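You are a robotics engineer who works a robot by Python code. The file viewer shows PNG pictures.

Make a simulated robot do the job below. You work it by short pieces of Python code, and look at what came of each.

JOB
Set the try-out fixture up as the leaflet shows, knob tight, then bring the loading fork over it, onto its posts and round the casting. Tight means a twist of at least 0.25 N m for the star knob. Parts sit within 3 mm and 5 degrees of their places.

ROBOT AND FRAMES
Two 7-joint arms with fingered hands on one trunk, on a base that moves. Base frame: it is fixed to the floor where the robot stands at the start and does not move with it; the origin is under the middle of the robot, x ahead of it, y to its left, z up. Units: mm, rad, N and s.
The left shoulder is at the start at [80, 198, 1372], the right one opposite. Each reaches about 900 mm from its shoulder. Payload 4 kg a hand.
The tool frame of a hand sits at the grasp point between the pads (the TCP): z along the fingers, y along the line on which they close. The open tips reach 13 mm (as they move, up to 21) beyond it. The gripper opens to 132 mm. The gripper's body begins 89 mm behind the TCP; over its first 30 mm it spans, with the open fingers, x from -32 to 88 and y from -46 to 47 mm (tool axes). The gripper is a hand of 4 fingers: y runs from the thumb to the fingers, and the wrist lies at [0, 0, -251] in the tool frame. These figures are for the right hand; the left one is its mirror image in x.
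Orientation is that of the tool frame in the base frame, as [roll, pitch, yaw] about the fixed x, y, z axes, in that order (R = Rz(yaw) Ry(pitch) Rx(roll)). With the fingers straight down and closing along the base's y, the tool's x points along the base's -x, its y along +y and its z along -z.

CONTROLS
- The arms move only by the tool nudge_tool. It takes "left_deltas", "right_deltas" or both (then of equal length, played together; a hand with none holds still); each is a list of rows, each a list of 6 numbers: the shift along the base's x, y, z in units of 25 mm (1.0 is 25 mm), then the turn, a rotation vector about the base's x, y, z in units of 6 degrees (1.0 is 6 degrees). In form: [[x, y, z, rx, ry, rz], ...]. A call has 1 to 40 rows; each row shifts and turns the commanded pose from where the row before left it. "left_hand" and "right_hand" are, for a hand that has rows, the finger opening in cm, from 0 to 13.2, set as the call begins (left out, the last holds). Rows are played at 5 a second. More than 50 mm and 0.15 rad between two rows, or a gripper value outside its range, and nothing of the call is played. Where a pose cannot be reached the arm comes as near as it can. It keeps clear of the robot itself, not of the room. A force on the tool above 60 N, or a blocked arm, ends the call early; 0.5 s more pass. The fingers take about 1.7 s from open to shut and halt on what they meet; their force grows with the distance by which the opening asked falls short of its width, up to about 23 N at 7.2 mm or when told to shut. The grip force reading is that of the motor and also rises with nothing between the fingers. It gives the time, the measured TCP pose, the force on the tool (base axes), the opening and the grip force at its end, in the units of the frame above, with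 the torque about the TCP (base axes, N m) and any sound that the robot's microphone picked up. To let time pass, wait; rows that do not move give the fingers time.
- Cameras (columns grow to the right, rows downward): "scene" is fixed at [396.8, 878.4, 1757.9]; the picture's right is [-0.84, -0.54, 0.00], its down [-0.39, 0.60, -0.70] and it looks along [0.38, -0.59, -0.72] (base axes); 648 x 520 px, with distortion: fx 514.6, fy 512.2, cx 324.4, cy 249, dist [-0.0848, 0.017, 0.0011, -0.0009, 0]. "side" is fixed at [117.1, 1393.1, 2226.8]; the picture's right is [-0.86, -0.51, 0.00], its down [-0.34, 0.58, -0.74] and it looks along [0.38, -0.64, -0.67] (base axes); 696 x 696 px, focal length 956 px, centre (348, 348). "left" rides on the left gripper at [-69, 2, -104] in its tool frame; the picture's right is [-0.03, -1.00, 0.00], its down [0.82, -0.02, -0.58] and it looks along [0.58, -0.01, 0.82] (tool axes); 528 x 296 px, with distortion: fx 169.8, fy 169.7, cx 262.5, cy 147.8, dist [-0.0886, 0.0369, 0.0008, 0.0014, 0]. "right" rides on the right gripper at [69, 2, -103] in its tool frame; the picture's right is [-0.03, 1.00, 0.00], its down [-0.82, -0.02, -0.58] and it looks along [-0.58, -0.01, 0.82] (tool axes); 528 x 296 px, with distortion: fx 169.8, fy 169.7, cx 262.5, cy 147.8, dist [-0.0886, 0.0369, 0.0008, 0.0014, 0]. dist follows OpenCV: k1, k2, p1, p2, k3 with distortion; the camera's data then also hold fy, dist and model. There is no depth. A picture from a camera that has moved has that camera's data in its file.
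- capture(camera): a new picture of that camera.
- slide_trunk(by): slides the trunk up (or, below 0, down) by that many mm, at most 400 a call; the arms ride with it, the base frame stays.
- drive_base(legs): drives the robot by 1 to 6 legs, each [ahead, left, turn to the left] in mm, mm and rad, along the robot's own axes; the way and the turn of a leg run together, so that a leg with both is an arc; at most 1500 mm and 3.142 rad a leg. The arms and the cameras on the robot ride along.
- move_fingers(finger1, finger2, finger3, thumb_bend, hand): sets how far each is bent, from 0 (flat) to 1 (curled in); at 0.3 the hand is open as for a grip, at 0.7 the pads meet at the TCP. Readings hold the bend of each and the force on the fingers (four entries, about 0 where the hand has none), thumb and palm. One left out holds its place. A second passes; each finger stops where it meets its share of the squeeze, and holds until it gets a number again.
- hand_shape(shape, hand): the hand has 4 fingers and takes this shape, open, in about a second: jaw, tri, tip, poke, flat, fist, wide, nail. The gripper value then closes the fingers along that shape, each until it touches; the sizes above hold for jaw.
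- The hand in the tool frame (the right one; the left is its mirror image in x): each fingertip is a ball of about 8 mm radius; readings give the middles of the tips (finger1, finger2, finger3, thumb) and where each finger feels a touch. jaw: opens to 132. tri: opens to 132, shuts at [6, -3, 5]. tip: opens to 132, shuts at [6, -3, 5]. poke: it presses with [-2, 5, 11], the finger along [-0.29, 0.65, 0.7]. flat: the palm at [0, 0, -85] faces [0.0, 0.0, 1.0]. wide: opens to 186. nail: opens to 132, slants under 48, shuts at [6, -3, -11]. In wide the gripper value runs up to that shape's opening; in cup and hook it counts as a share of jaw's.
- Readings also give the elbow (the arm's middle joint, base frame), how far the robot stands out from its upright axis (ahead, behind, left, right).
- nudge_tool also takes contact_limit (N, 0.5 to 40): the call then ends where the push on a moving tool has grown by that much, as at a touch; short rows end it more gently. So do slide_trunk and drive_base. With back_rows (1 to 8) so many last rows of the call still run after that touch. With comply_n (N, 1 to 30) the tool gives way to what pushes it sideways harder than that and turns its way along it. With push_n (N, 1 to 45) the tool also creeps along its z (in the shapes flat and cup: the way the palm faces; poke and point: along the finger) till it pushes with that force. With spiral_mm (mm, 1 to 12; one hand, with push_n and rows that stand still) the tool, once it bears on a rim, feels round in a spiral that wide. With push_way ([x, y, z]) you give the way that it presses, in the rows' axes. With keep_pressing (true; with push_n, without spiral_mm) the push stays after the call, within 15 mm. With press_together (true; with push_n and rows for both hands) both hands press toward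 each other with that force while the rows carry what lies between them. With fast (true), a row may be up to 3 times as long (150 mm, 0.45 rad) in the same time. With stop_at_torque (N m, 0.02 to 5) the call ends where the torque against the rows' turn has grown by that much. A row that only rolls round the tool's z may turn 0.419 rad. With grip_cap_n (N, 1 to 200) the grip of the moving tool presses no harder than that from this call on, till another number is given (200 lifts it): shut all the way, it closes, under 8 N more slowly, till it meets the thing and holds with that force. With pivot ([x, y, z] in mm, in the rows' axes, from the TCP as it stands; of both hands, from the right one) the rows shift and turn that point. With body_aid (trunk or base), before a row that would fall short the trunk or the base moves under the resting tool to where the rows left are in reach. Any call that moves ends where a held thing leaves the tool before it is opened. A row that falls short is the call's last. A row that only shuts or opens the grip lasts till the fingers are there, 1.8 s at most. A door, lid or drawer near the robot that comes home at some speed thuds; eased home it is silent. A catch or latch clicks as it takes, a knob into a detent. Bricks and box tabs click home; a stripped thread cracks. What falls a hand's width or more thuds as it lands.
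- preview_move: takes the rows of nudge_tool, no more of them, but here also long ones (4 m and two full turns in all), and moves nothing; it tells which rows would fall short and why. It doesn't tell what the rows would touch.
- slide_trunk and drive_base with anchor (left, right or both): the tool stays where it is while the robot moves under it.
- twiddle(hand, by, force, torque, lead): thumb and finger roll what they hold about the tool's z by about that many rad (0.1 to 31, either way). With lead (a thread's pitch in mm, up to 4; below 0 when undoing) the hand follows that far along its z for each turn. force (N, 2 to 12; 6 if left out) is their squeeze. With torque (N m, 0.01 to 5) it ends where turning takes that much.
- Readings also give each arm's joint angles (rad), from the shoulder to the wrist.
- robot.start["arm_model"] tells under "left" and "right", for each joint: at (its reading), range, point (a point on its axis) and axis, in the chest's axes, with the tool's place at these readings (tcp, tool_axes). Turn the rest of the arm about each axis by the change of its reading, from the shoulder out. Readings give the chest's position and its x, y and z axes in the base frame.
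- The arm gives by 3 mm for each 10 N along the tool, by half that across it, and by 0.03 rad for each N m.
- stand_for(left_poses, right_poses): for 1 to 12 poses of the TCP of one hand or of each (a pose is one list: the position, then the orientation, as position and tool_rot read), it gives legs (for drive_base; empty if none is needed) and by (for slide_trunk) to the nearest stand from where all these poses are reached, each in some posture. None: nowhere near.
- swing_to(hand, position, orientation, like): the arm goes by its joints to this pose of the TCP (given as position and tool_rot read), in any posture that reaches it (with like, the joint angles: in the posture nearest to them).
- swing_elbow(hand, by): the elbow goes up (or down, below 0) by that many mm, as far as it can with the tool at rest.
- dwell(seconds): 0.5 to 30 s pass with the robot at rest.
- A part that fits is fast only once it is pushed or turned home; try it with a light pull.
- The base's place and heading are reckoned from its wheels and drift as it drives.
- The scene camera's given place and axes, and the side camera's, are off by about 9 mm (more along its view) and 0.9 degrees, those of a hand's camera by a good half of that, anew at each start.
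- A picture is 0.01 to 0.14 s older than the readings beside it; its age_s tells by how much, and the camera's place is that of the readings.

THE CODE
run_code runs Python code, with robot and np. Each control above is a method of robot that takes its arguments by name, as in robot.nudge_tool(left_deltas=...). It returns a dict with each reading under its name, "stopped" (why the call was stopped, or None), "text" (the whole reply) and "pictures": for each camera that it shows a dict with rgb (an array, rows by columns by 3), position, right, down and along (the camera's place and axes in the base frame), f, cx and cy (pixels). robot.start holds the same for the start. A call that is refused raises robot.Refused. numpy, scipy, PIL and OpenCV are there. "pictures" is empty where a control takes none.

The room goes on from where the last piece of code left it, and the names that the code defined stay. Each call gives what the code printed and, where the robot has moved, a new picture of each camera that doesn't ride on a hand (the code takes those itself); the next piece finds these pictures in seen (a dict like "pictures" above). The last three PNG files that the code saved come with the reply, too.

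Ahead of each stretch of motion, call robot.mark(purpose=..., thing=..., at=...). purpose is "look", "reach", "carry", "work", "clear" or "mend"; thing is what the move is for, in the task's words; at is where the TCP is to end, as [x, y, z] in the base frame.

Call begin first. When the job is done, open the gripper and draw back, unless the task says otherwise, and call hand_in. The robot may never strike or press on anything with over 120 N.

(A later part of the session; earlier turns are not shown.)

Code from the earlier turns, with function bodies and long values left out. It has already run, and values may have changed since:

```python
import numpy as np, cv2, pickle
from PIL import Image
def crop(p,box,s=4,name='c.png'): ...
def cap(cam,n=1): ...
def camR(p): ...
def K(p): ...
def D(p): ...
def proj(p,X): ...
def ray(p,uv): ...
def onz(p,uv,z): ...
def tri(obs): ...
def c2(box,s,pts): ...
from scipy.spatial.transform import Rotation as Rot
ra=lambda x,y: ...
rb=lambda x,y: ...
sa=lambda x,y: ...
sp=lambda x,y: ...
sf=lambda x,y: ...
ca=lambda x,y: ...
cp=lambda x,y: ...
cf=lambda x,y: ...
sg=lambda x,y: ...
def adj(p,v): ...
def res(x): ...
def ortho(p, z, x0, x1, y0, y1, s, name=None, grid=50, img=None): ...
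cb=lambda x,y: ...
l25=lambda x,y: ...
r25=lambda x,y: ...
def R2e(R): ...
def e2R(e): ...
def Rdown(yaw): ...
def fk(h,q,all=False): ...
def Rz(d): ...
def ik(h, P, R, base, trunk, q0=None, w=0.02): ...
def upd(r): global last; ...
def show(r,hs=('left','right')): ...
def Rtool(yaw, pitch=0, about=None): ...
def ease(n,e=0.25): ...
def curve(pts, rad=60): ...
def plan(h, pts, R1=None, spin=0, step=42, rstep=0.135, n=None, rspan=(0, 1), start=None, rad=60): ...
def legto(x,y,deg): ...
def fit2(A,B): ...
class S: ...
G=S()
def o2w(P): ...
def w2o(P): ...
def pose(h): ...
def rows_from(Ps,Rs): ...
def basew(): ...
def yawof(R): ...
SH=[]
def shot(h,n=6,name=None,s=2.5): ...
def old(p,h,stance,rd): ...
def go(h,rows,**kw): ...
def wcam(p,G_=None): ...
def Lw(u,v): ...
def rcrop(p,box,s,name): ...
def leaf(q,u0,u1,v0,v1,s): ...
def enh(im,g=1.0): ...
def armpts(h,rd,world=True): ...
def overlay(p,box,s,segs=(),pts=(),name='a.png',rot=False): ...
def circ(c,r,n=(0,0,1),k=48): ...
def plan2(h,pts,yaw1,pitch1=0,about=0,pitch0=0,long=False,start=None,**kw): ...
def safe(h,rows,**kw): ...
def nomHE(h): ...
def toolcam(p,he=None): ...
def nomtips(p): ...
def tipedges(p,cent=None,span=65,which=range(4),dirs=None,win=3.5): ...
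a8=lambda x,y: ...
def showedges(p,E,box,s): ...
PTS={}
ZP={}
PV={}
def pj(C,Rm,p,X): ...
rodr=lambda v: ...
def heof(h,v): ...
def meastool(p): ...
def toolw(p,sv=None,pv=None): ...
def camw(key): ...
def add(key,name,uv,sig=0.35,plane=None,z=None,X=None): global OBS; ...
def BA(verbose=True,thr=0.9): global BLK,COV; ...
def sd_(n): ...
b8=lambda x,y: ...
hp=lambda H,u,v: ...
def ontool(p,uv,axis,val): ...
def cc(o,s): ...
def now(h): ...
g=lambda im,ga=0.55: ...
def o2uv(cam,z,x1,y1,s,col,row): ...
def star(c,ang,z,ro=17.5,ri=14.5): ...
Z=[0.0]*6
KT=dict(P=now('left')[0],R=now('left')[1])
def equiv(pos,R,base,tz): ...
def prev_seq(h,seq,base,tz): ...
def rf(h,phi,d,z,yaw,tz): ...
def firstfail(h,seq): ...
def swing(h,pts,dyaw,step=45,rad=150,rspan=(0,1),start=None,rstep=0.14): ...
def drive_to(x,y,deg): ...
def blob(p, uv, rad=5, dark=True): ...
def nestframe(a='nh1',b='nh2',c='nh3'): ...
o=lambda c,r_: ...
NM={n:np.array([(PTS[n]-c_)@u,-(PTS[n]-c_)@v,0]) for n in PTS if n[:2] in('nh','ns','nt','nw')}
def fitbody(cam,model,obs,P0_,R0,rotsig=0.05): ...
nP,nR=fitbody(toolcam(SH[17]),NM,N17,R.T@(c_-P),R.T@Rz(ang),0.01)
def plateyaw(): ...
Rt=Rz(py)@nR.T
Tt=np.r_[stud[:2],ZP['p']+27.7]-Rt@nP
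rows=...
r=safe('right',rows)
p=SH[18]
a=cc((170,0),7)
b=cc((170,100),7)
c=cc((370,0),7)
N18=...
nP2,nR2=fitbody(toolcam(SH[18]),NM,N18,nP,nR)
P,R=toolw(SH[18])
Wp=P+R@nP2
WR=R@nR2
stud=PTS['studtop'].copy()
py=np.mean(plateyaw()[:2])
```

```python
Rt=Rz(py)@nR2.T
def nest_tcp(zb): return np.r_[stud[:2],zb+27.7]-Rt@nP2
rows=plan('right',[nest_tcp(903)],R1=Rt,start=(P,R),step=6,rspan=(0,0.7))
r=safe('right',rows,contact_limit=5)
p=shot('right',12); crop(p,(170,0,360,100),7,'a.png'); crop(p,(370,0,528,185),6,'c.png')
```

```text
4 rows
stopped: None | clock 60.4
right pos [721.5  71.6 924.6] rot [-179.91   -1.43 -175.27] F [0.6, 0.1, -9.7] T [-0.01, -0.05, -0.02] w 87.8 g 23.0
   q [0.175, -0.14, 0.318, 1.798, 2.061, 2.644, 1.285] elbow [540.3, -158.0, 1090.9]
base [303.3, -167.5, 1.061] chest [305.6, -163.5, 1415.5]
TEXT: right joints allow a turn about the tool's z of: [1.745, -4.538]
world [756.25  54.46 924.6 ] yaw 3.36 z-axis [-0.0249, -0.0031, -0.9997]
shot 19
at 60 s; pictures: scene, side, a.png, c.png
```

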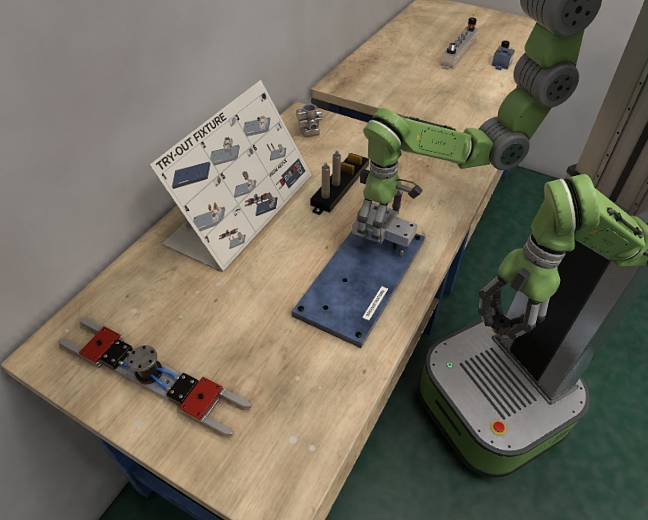

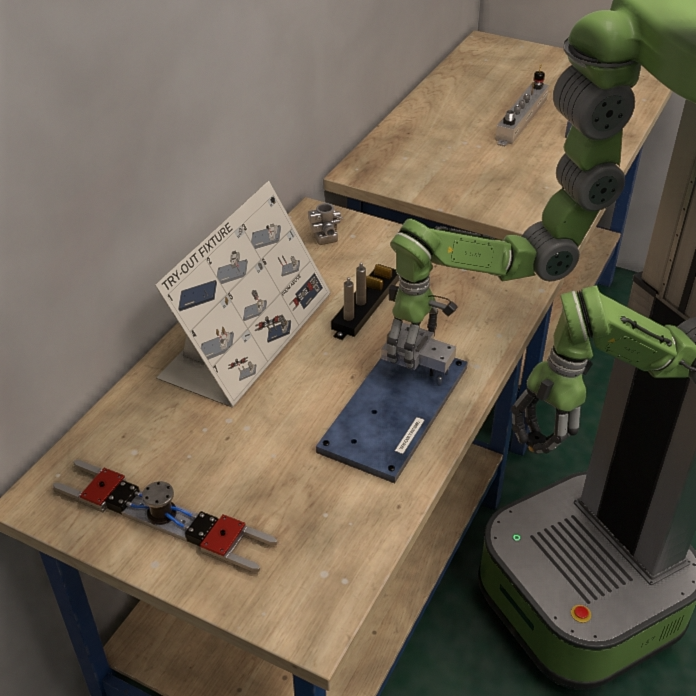

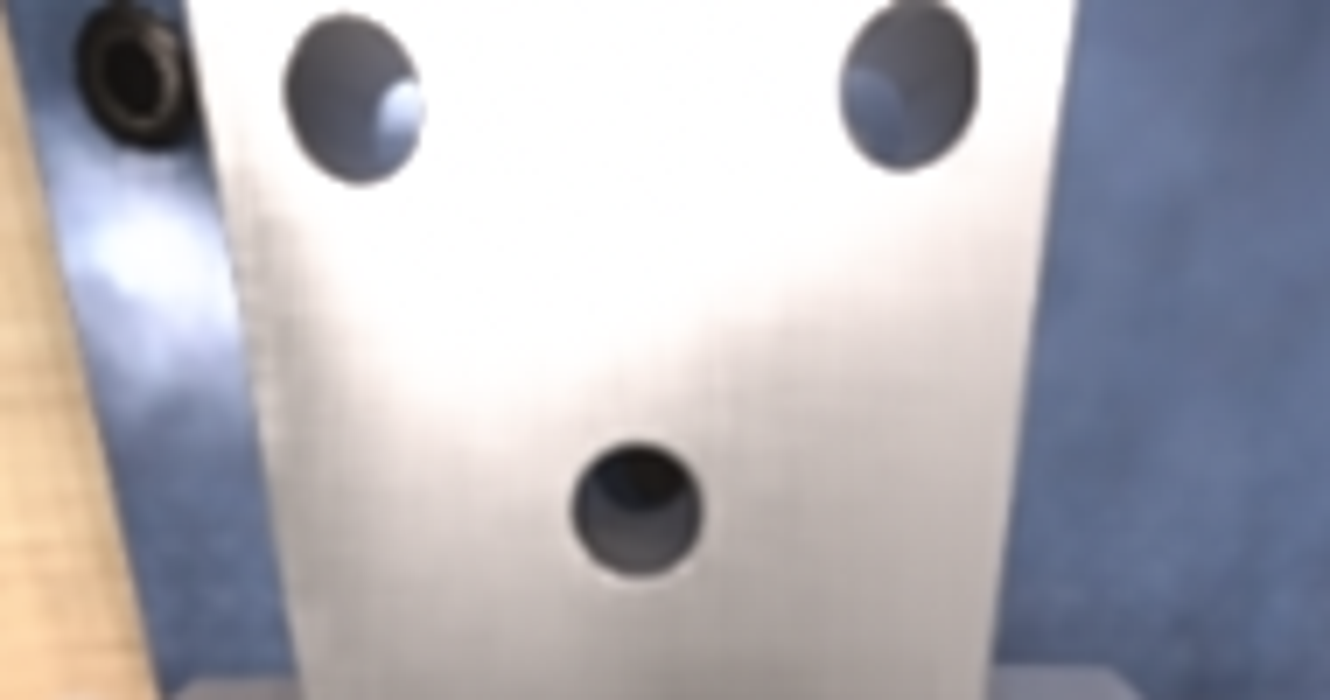

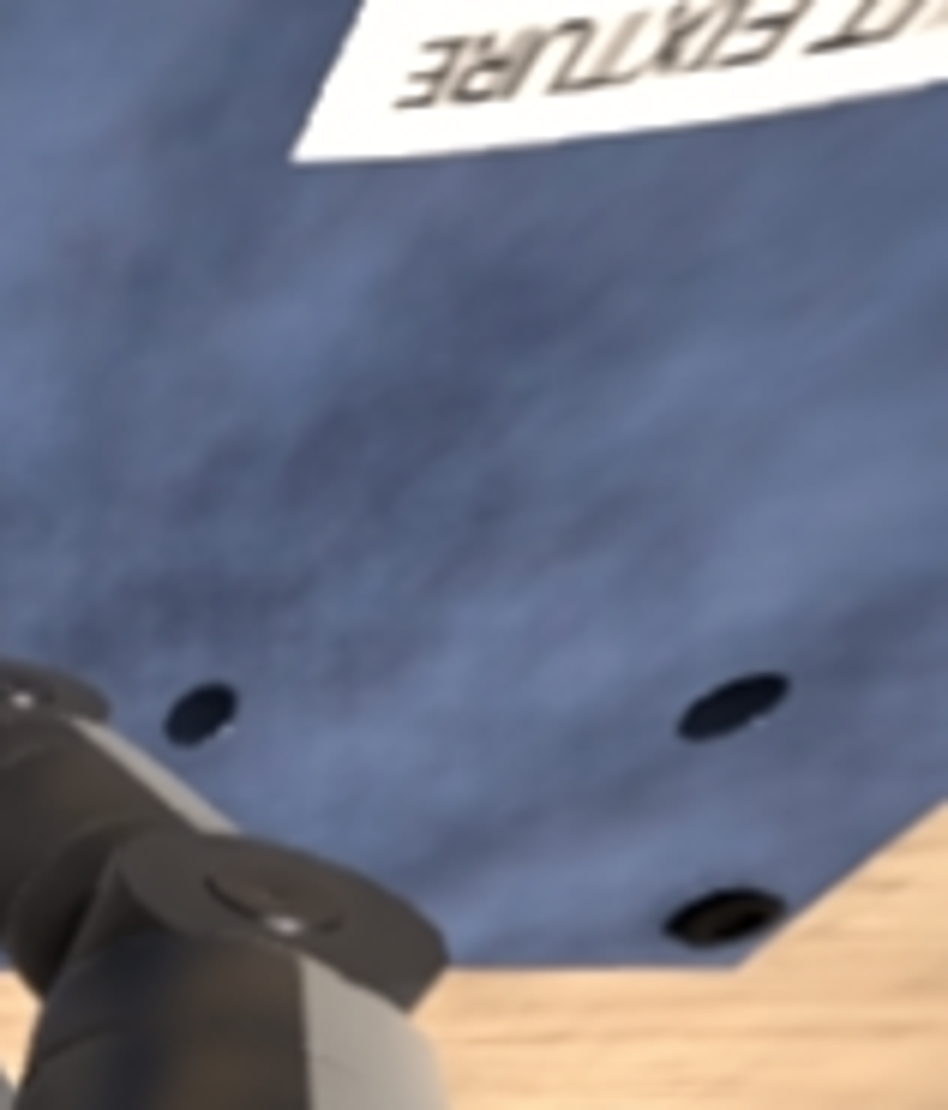

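```python
a=cc((170,0),7); c=cc((370,0),6)
add(19,'hA',c(201,714),0.25); add(19,'hB',c(733,707),0.3); add(19,'b1',c(724,917),0.35); add(19,'pc1',c(739,967),0.5); add(19,'lab3',c(290,161),0.4); add(19,'b4',a(138,74),0.4)
BA(False); P,R=toolw(SH[19]); Wp=P+R@nP2; WR=R@nR2; stud=PTS['studtop'].copy()
print(P,'nest',np.degrees(Rot.from_matrix(WR).as_rotvec()),py)
print('stud',stud,'hole bottom',Wp+WR@[0,0,-27.7],'pins',PTS['pinAtop'],PTS['pinBtop'],Wp+WR@[-25.9,-18,-27.7],Wp+WR@[-25.9,18,-27.7])
q=dict(camw(19)); q['rgb']=g(q['rgb'],0.5)
overlay(q,(245,55,280,88),28,[circ(stud-[0,0,1],4),circ(Wp+WR@[0,0,-27.7],4.7),circ(Wp,4.7)],[],'a.png');
```

```text
[757.09  53.79 925.26] nest [-0.07  0.01  3.05] 2.9936708638800553
stud [711.33  52.45 900.63] hole bottom [710.71  51.01 904.16] pins [685.79  33.04 878.68] [683.88  68.88 878.8 ] [685.8   31.66 904.19] [683.89  67.61 904.15]
at 60 s; pictures: a.png
```

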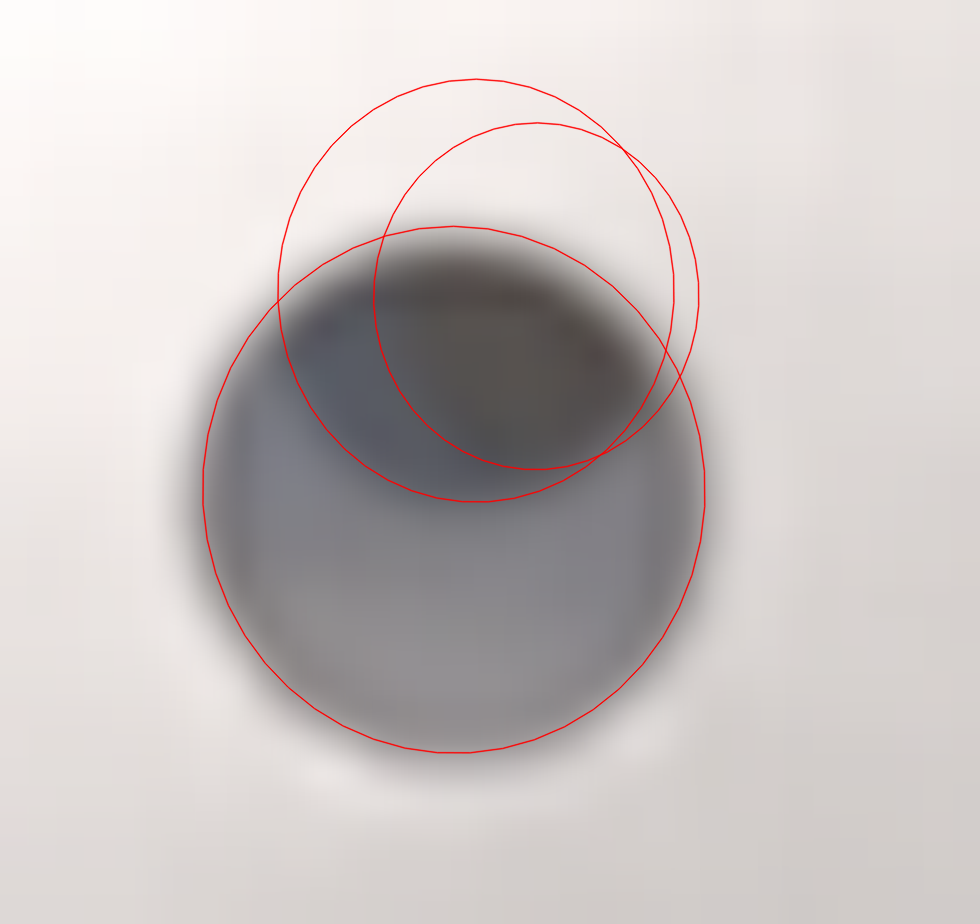

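```python
def rel(h,ds):
    # rows for a list of shifts in the bench frame
    B=Rz(G.th).T; return [[float(v) for v in B@np.array(d,float)/25]+[0.,0.,0.] for d in ds]
rows=rel('right',[[0.45,1.5,0],[0,0,-1],[0,0,-2],[0,0,-2],[0,0,-3]]+[[0,0,-4]]*9+[[0,0,-2]]*2)
r=go('right',rows,contact_limit=7)
p=shot('right',8,'a.png')
```

```text
stopped: stopped in row 16 (right hand): the force on the tool changed by as much as was asked; the commanded pose now lies on the row's line, as far along as the tool got | clock 64.3
right pos [722.6  73.6 881.2] rot [-179.91   -1.43 -175.27] F [-1.3, 0.0, -5.2] T [-0.02, -0.06, 0.0] w 87.8 g 23.1
   q [0.171, -0.084, 0.169, 1.763, 2.267, 2.377, 1.491] elbow [537.1, -164.0, 1083.2]
base [303.3, -167.5, 1.061] chest [303.9, -164.1, 1415.1]
TEXT: right joints allow a turn about the tool's z of: [1.396, -4.538] | stopped in row 16 (right hand): the force on the tool changed by as much as was asked; the commanded pose now lies on the row's line, as far along as the tool got
world [757.62  56.28 881.2 ] yaw 3.36 z-axis [-0.0249, -0.0031, -0.9997]
shot 20
at 64 s; pictures: scene, side, a.png
```

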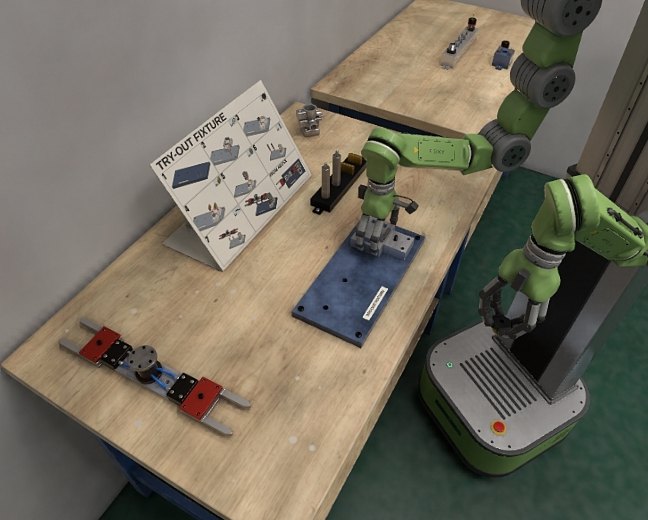

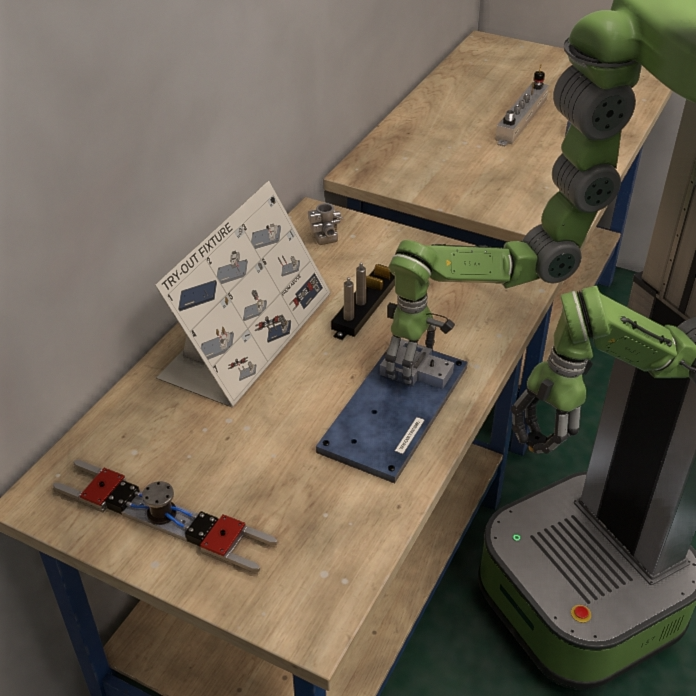

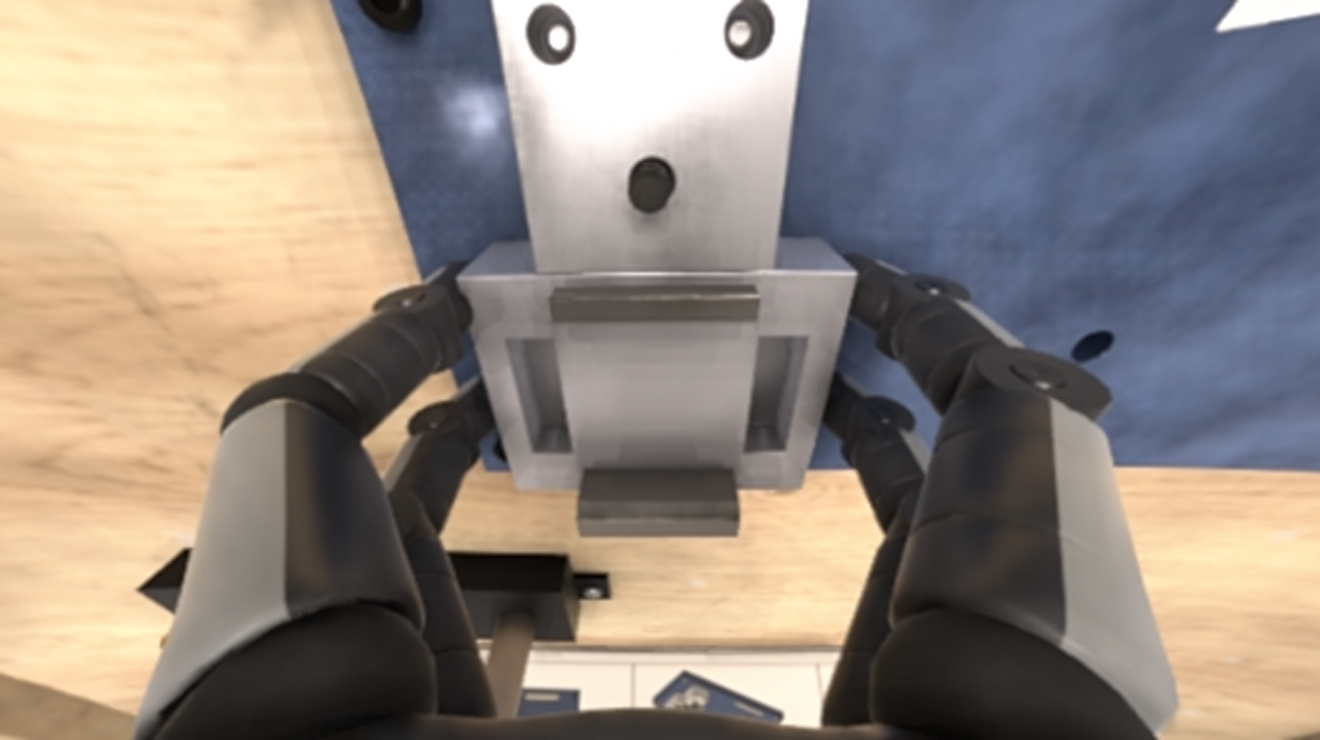

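```python
j15=lambda x,y:c2((0,120),11,[(1209-x,824-y)])[0]
j13=cc((0,0),8)
# near-robot end of the inner jaw (J1), top corners; and outer jaw (J2)
c13,c15,cs,cn=camw(13),camw(15),camw('side'),camw('scene')
print('J1 top near',tri([(c13,j13(385,415)),(c15,j15(290,125))]))
print('J1 top far',tri([(c13,j13(275,575)),(c15,j15(670,150))]))
print('J1 bottom near +y',tri([(c13,j13(592,428)),(c15,j15(130,260))]))
print('rack corner',tri([(c15,l25(3,276)),(cs,sa(452,432)),(cn,ca(435,388))]))
print('rack top corner',tri([(c15,l25(180,289)),(cs,sa(553,455)),(cn,ca(535,412))]))
# ribs from the held pictures
for nm,o17,o15 in(('back rib top outer',(438,802),(612,391)),('back rib top inner',(431,760),(612,381)),('back rib shoulder',(438,704),(612,367)),('back rib foot',(446,617),(613,352)),('front rib top inner',(357,212),(599,238)),('front rib top outer',(351,150),(597,226))):
    P_,R_=toolw(SH[16]); X,e=tri([(camw(16),cc((170,100),7)(*o17)),(c15,l25(*o15))]); c_,ang,u=nestframe(); print(nm,Rz(ang).T@(X-c_),e)
print('closed knuckle',ontool(SH[12],[l25(385,350),l25(331,362),l25(510,280),l25(770,288)],0,-28),ontool(SH[12],[l25(533,403),l25(770,408)],0,8))
o1=ortho(cs,890,900,1020,-230,-40,6,None,20); o2=ortho(c15,890,900,1020,-230,-40,6,None,20)
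Image.fromarray(np.vstack([o1,o2])).save('a.png')
```

```text
J1 top near (array([ 939.47, -140.6 ,  887.32]), [array([ 0.1, -0. ]), array([-0.1,  0. ])])
J1 top far (array([ 980.1 , -139.1 ,  887.02]), [array([ 0.1, -0. ]), array([-0.1,  0. ])])
J1 bottom near +y (array([ 941.04, -138.82,  861.5 ]), [array([-0.7,  0.2]), array([ 0.7, -0.2])])
rack corner (array([ 988.17, -224.78,  861.75]), [array([10.8,  0.7]), array([-0.6, -1.1]), array([-0.1, -0.6])])
rack top corner (array([ 934.37, -229.62,  862.07]), [array([-1.7, -0. ]), array([0.1, 0. ]), array([0.1, 0.3])])
back rib top outer [ 94.97 -23.48  18.39] [array([-0.2, -0. ]), array([0.1, 0. ])]
back rib top inner [ 91.27 -23.75  15.74] [array([0.3, 0.1]), array([-0.2, -0. ])]
back rib shoulder [ 86.24 -23.22  12.14] [array([-0.1, -0. ]), array([0.1, 0. ])]
back rib foot [ 86.06 -23.97  -0.01] [array([0., 0.]), array([-0., -0.])]
front rib top inner [ 29.54 -23.55   6.15] [array([0.5, 0.2]), array([-0.3, -0.2])]
front rib top outer [ 26.27 -24.61   1.14] [array([0.5, 0.3]), array([-0.3, -0.2])]
closed knuckle [[-28.    42.71 -43.12]
 [-28.    49.29 -46.76]
 [-28.    30.97 -15.37]
 [-28.   -22.95 -16.26]] [[  8.    32.13 -11.88]
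 [  8.   -30.26 -11.45]]
at 64 s; pictures: a.png
```

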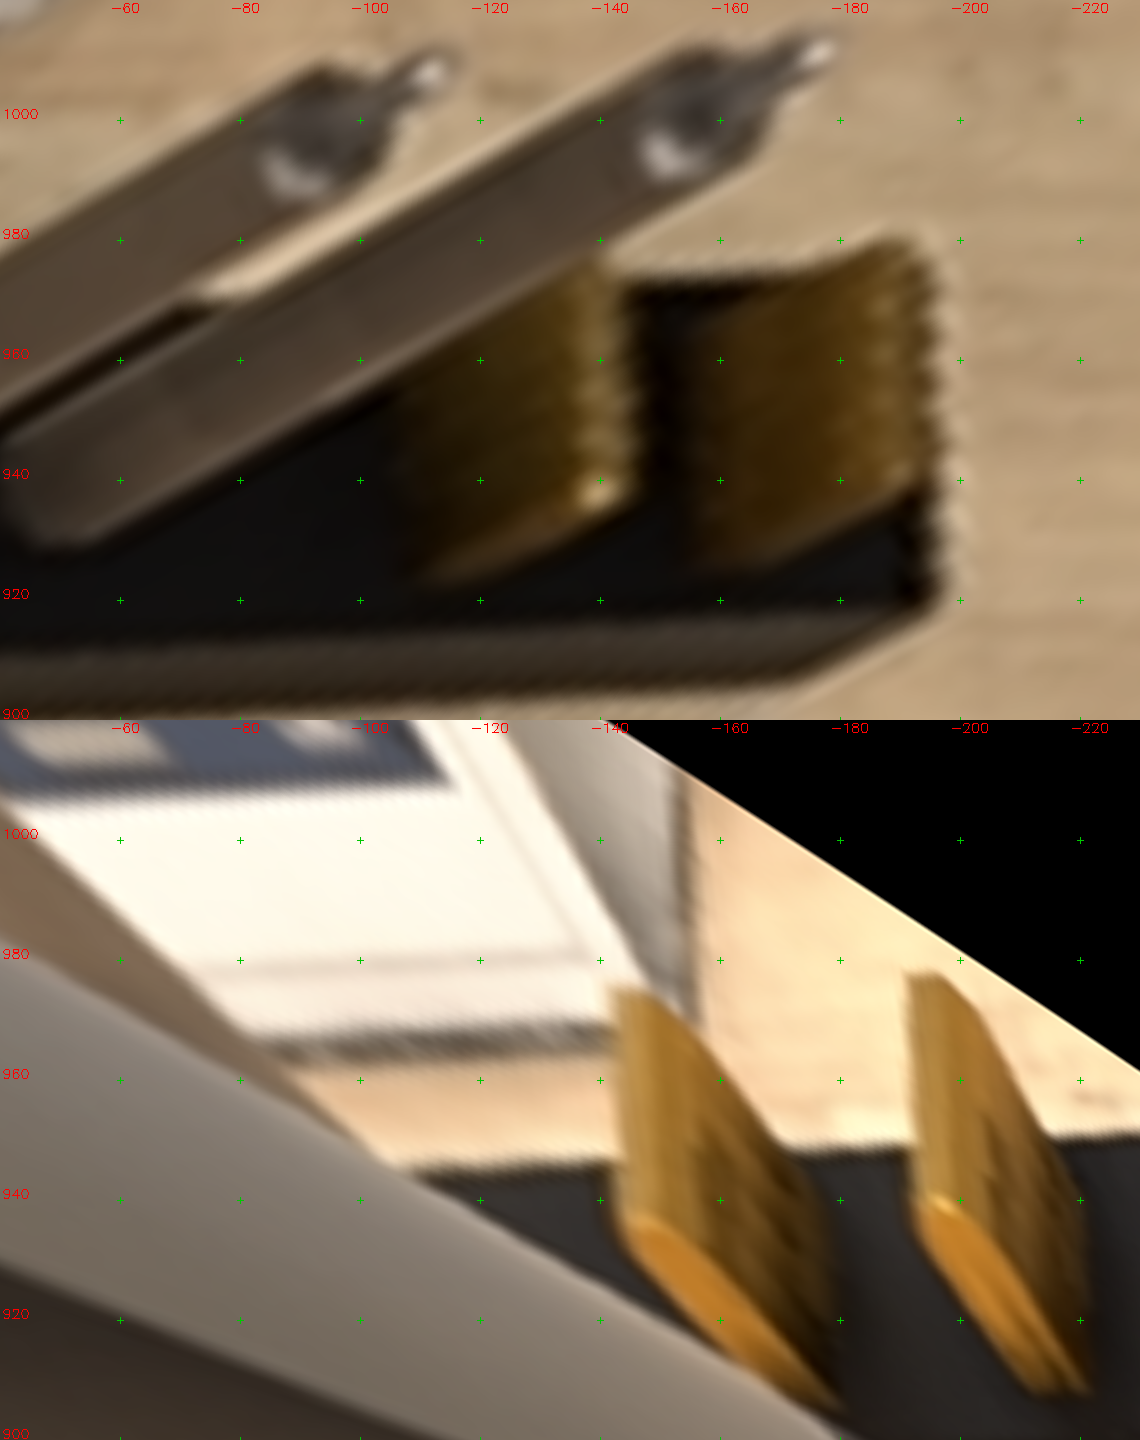

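```python
add(20,'hA',blob(SH[20],l25(1093,346),10),0.3); add(20,'lab3',l25(1217,32),0.6); add(20,'pinAtop',blob(SH[20],l25(557,38),5,False),0.5); add(20,'pinBtop',blob(SH[20],l25(741,32),5,False),0.5); add(20,'studtop',l25(650,191),0.6)
BA(False); P,R=toolw(SH[20]); print(P, P+R@nP2, np.degrees(Rot.from_matrix(R@nR2).as_rotvec()))
robot.mark(purpose='clear',thing='nest',at=list(map(float,w2o([757,55,945]))))
r=go('right',[Z]*3+rel('right',[[0,0,5],[0,0,13],[0,0,20],[0,0,20]]),right_hand=12.0)
p=shot('right',8,'a.png')
```

```text
[758.08  55.59 881.37] [711.71  52.85 887.98] [-0.05  0.02  3.04]
stopped: None | clock 67.5
right pos [722.3  73.4 937.3] rot [ 179.97   -1.43 -175.27] F [-0.1, -0.1, -0.5] T [-0.01, 0.01, -0.03] w 118.6 g 0.0
   q [0.171, -0.148, 0.372, 1.782, 1.995, 2.723, 1.22] elbow [544.2, -155.6, 1092.2]
base [303.3, -167.5, 1.061] chest [303.7, -164.3, 1415.2]
TEXT: right joints allow a turn about the tool's z of: [1.92, -4.538]
world [757.46  56.04 937.3 ] yaw 3.36 z-axis [-0.025, -0.0009, -0.9997]
shot 21
at 67 s; pictures: scene, side, a.png
```

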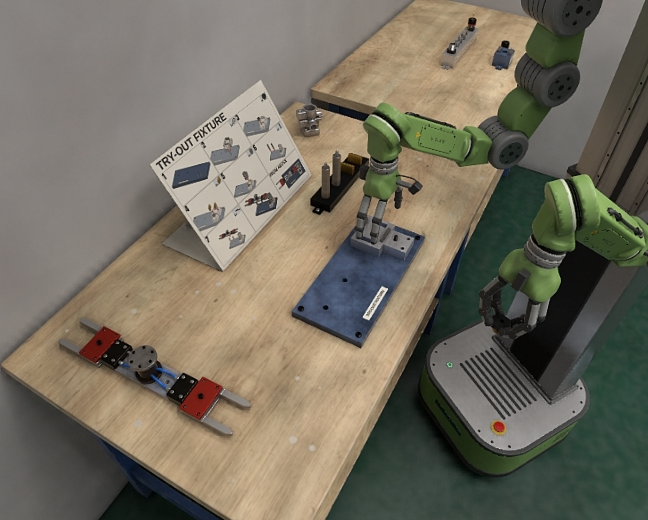

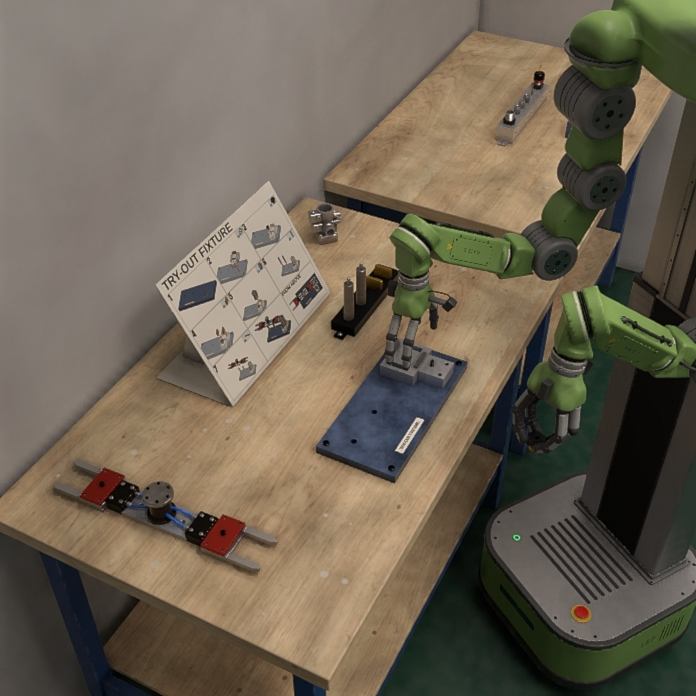

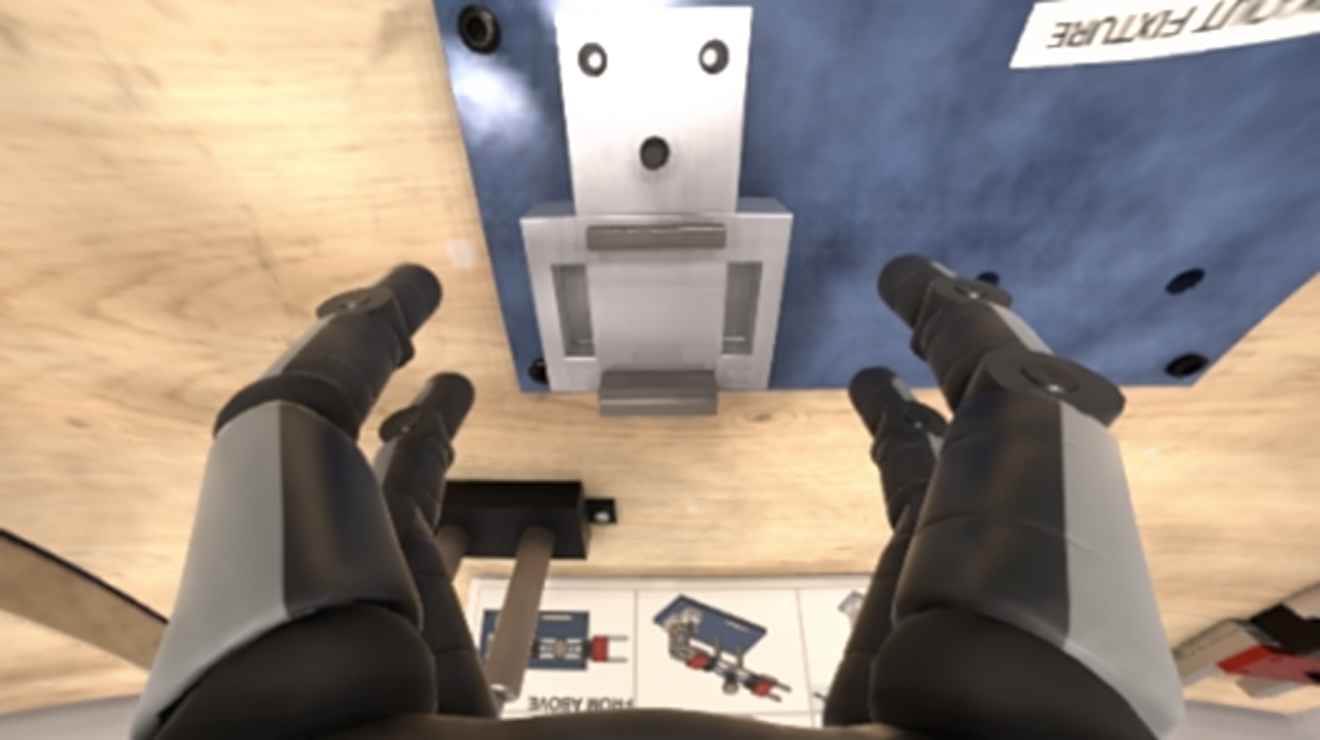

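```python
a=None
add(21,'b4',blob(SH[21],l25(478,29),10),0.4); add(21,'hB',blob(SH[21],l25(1185,281),9),0.3); add(21,'b1',blob(SH[21],l25(1187,366),9),0.35); add(21,'lab3',l25(1010,68),0.5); add(21,'pc3',l25(521,392),0.5); add(21,'s16',blob(SH[21],l25(460,253),7,False),0.5)
add(21,'pinAtop',blob(SH[21],l25(594,61),3,False),0.5); add(21,'pinBtop',blob(SH[21],l25(711,58),3,False),0.5); add(21,'k2',blob(SH[21],l25(760,418),4),0.6)
BA(False)
p=shot('left',16)
def knobsegs(top,up,xdir):
    up=up/np.linalg.norm(up); xd=xdir-up*(xdir@up); xd/=np.linalg.norm(xd); Rk_=np.c_[xd,np.cross(up,xd),up]
    return [star([0,0],0,-1.5)@Rk_.T+top,star([0,0],0,-12)@Rk_.T+top,circ(top-25.7*up,9,up),circ(top,4,up)]
ims=[]
for k in (10,p['id']):
    q=toolcam(SH[k]); q['rgb']=g(q['rgb'],0.6); ims.append(overlay(q,(230,100,295,165),11,knobsegs(KT['top']*[1,0.6,1],KT['up'],np.array([0,1,0.])),[],None))
Image.fromarray(np.hstack(ims)).save('a.png')
```

```text
shot 22
at 67 s; pictures: a.png
```

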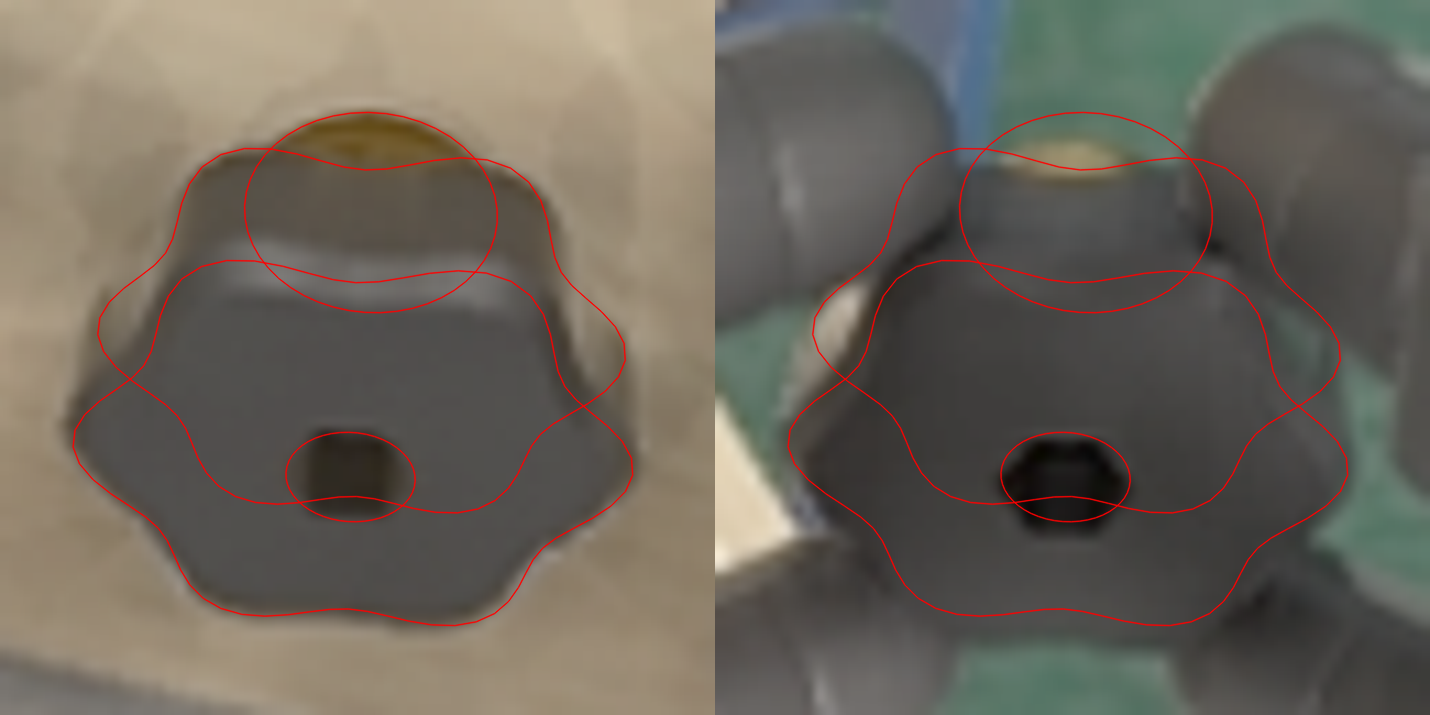

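```python
kup=np.array([0.155,0.017,-0.988]); kup/=np.linalg.norm(kup)
ktop=ontool(SH[22],[cc((230,100),11)(350,487)],2,-1.0)[0]; print(ktop)
q=toolcam(SH[22]); q['rgb']=g(q['rgb'],0.6); overlay(q,(230,100,295,165),11,knobsegs(ktop,kup,np.array([0,1,0.])),[],'b.png')
def align(R,vt,vw):
    a=R@vt; ax=np.cross(a,vw); s=np.linalg.norm(ax); return rodr(ax/s*np.arctan2(s,a@vw))@R if s>1e-9 else R
RL=align(Rdown(305),kup,np.array([0,0,1.])); stud=PTS['studtop'].copy()
TL=np.r_[stud[:2],stud[2]+22+25.7]-RL@ktop
Pl,Rl=now('left'); rowsL=plan('left',[[600,150,1000],TL],R1=RL,start=(Pl,Rl),rad=100,n=16,rspan=(0,0.9))
Pr,Rr=now('right'); rowsR=plan('right',[[830,-60,948],[880,-190,945],[962.5,-192,935]],R1=Rdown(3),start=(Pr,Rr),rad=70,n=13)
nL=3; rowsL=[Z]*nL+rowsL; rowsR=rowsR+[Z]*(len(rowsL)-len(rowsR))
print(np.abs(np.array(rowsL)).max(0),np.abs(np.array(rowsR)).max(0))
pv=robot.preview_move(left_deltas=rowsL,right_deltas=rowsR); print(pv['text'])
```

```text
[ 0.82  0.57 -1.  ]
[0.99 0.7  0.38 0.06 0.   0.71] [1.14 1.18 0.13 0.   0.02 0.  ]
every row is in reach
left fingertips at the last pose, as now bent (base frame): [[698.0, 64.0, 939.0], [676.0, 93.0, 945.0], [653.0, 75.0, 945.0], [675.0, 46.0, 939.0]]
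right fingertips at the last pose, as now bent (base frame): [[911.0, -104.0, 931.0], [947.0, -102.0, 931.0], [958.0, -237.0, 931.0], [921.0, -240.0, 931.0]]
at 67 s; pictures: scene, side, b.png
```

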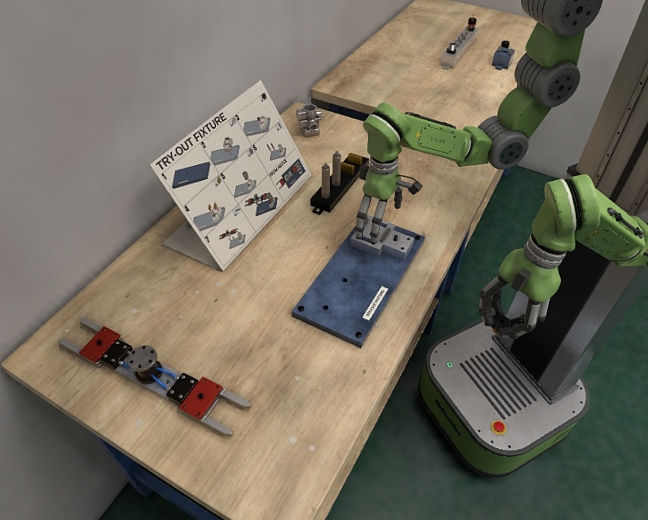

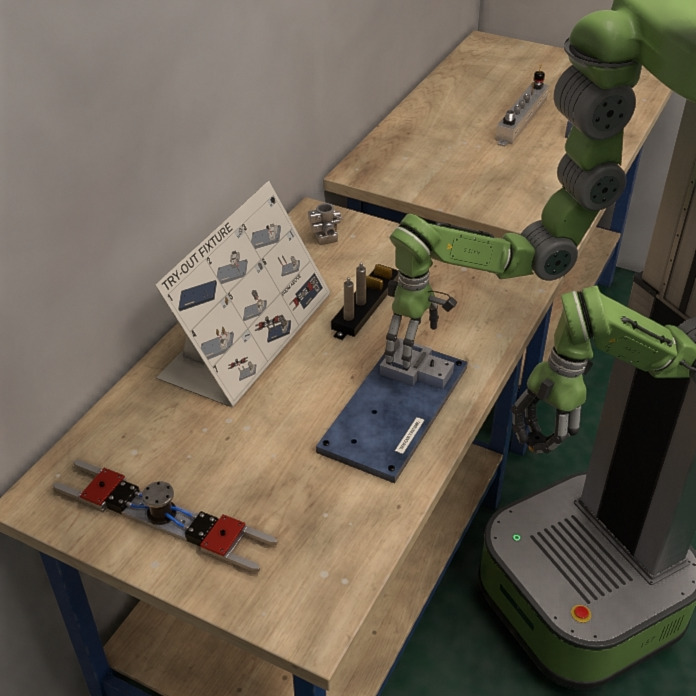

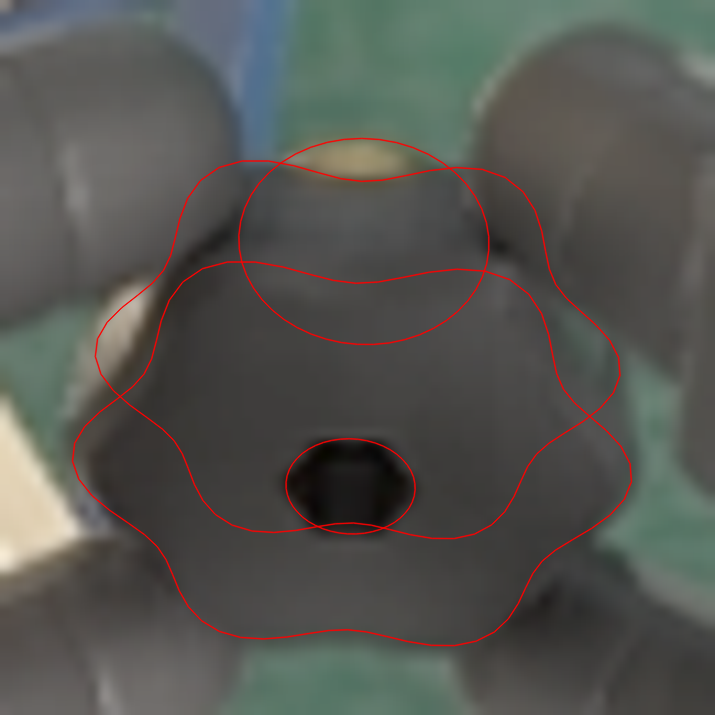

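```python
robot.mark(purpose='carry',thing='star knob',at=list(map(float,w2o(TL))))
r=upd(robot.nudge_tool(left_deltas=rowsL,right_deltas=rowsR,right_hand=2.6)); show(r); print(r['left_finger forces'])
pl=shot('left',12,'a.png'); pr=shot('right',12,'b.png')
```

```text
stopped: None | clock 72.5
left pos [675.9  67.9 947.1] rot [179.28  -9.05 126.45] F [0.2, -0.1, -1.2] T [0.01, 0.02, 0.01] w 14.7 g 4.6
   q [-0.998, 0.571, 0.068, 1.143, 2.119, 2.351, 2.801] elbow [389.6, 14.6, 1167.8]
right pos [ 935.2 -171.9  935.7] rot [ 179.91   -0.11 -175.44] F [0.2, -0.3, 0.0] T [0.03, -0.02, 0.01] w 25.7 g 0.1
   q [1.019, 0.065, 0.398, 1.45, 2.185, 2.466, 0.578] elbow [632.0, -187.2, 1121.0]
base [303.3, -167.5, 1.061] chest [306.6, -164.9, 1421.0]
TEXT: left joints allow a turn about the tool's z of: [6.109, -0.175] | right joints allow a turn about the tool's z of: [2.443, -3.84]
[5.4, 6.4, 5.9, 0.2, 6.6, 0.0]
shot 23
shot 24
at 72 s; pictures: scene, side, a.png, b.png
```

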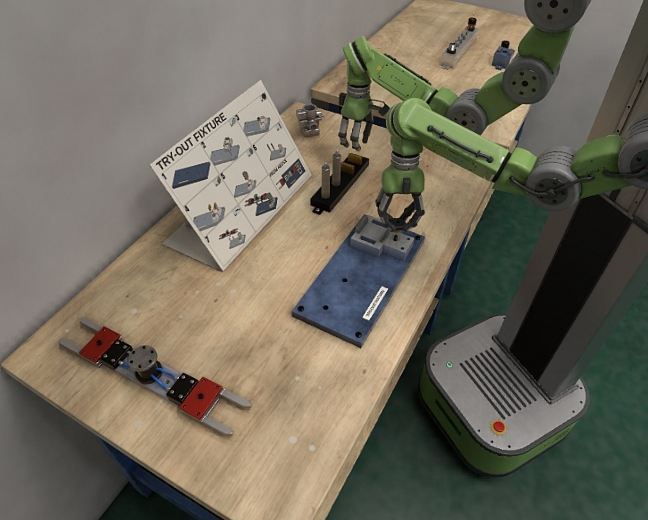

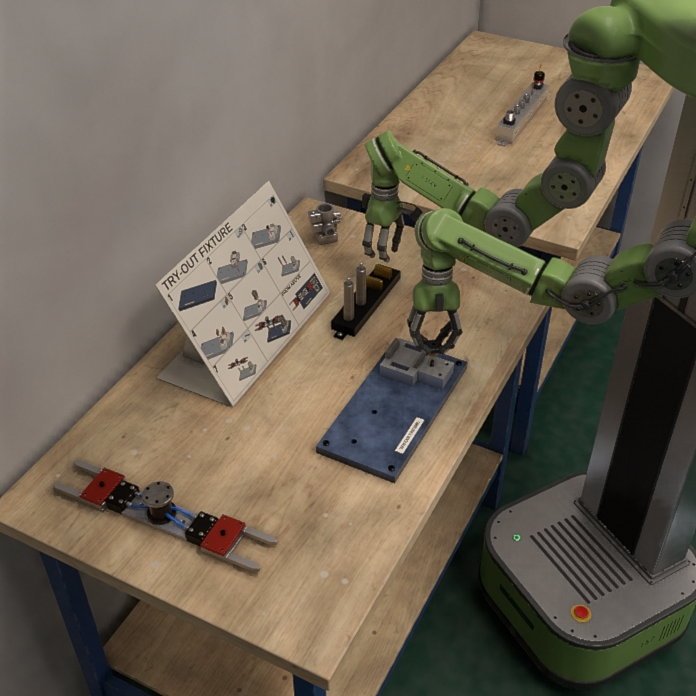

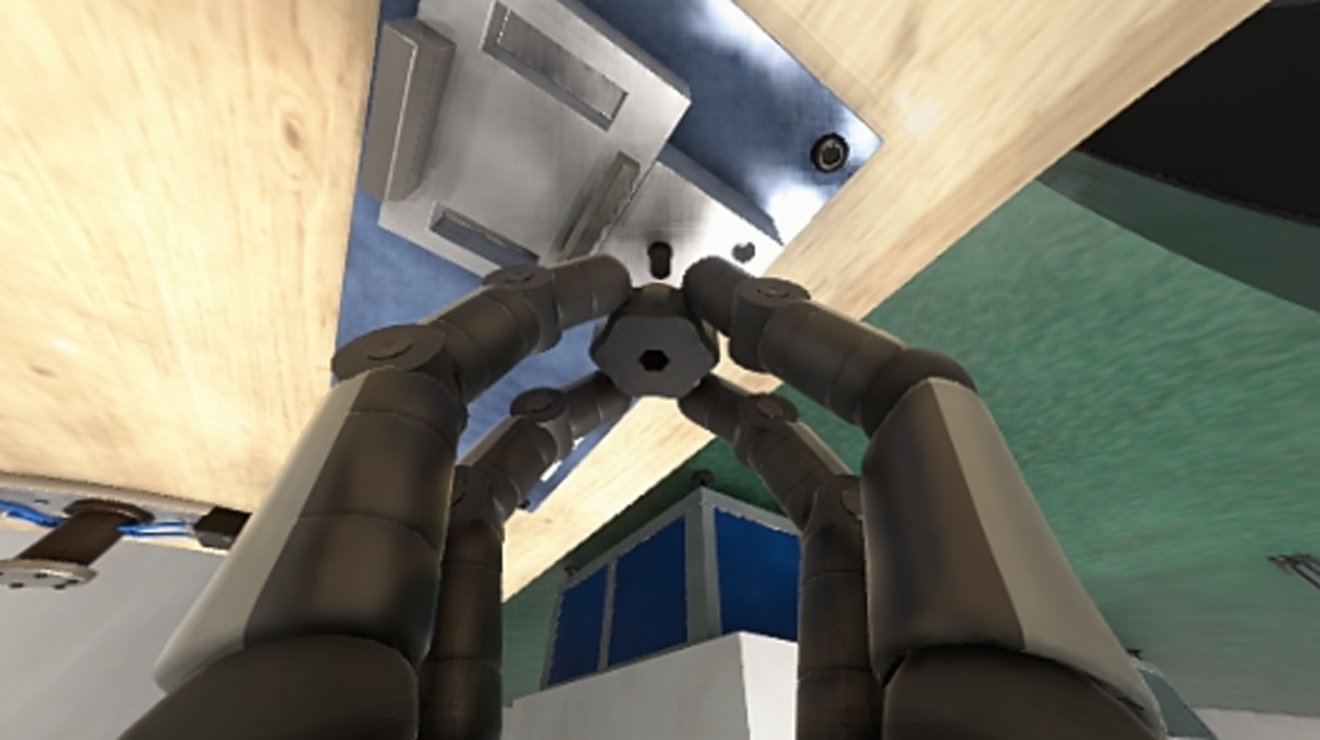

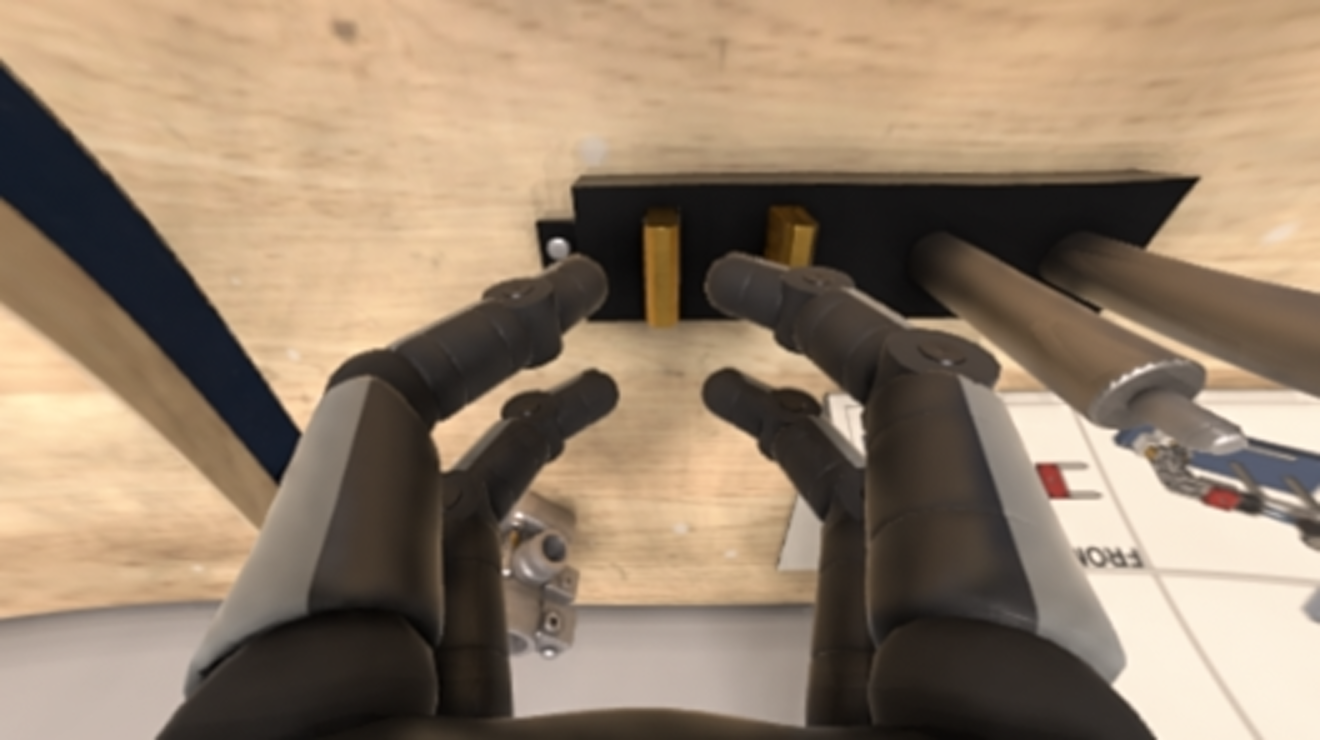

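```python
q=dict(SH[23]); q['rgb']=g(q['rgb'],0.7)
crop(q,(225,85,315,165),14,'a.png'); crop(SH[23],(140,0,365,115),6,'b.png')
print(proj(camw(23),[PTS['studtop'],PTS['b4'],PTS['pc4'],PTS['k2']]))
```

```text
[[262.73 108.87]
 [329.98  62.91]
 [351.58  59.65]
 [116.43  55.16]]
at 72 s; pictures: a.png, b.png
```

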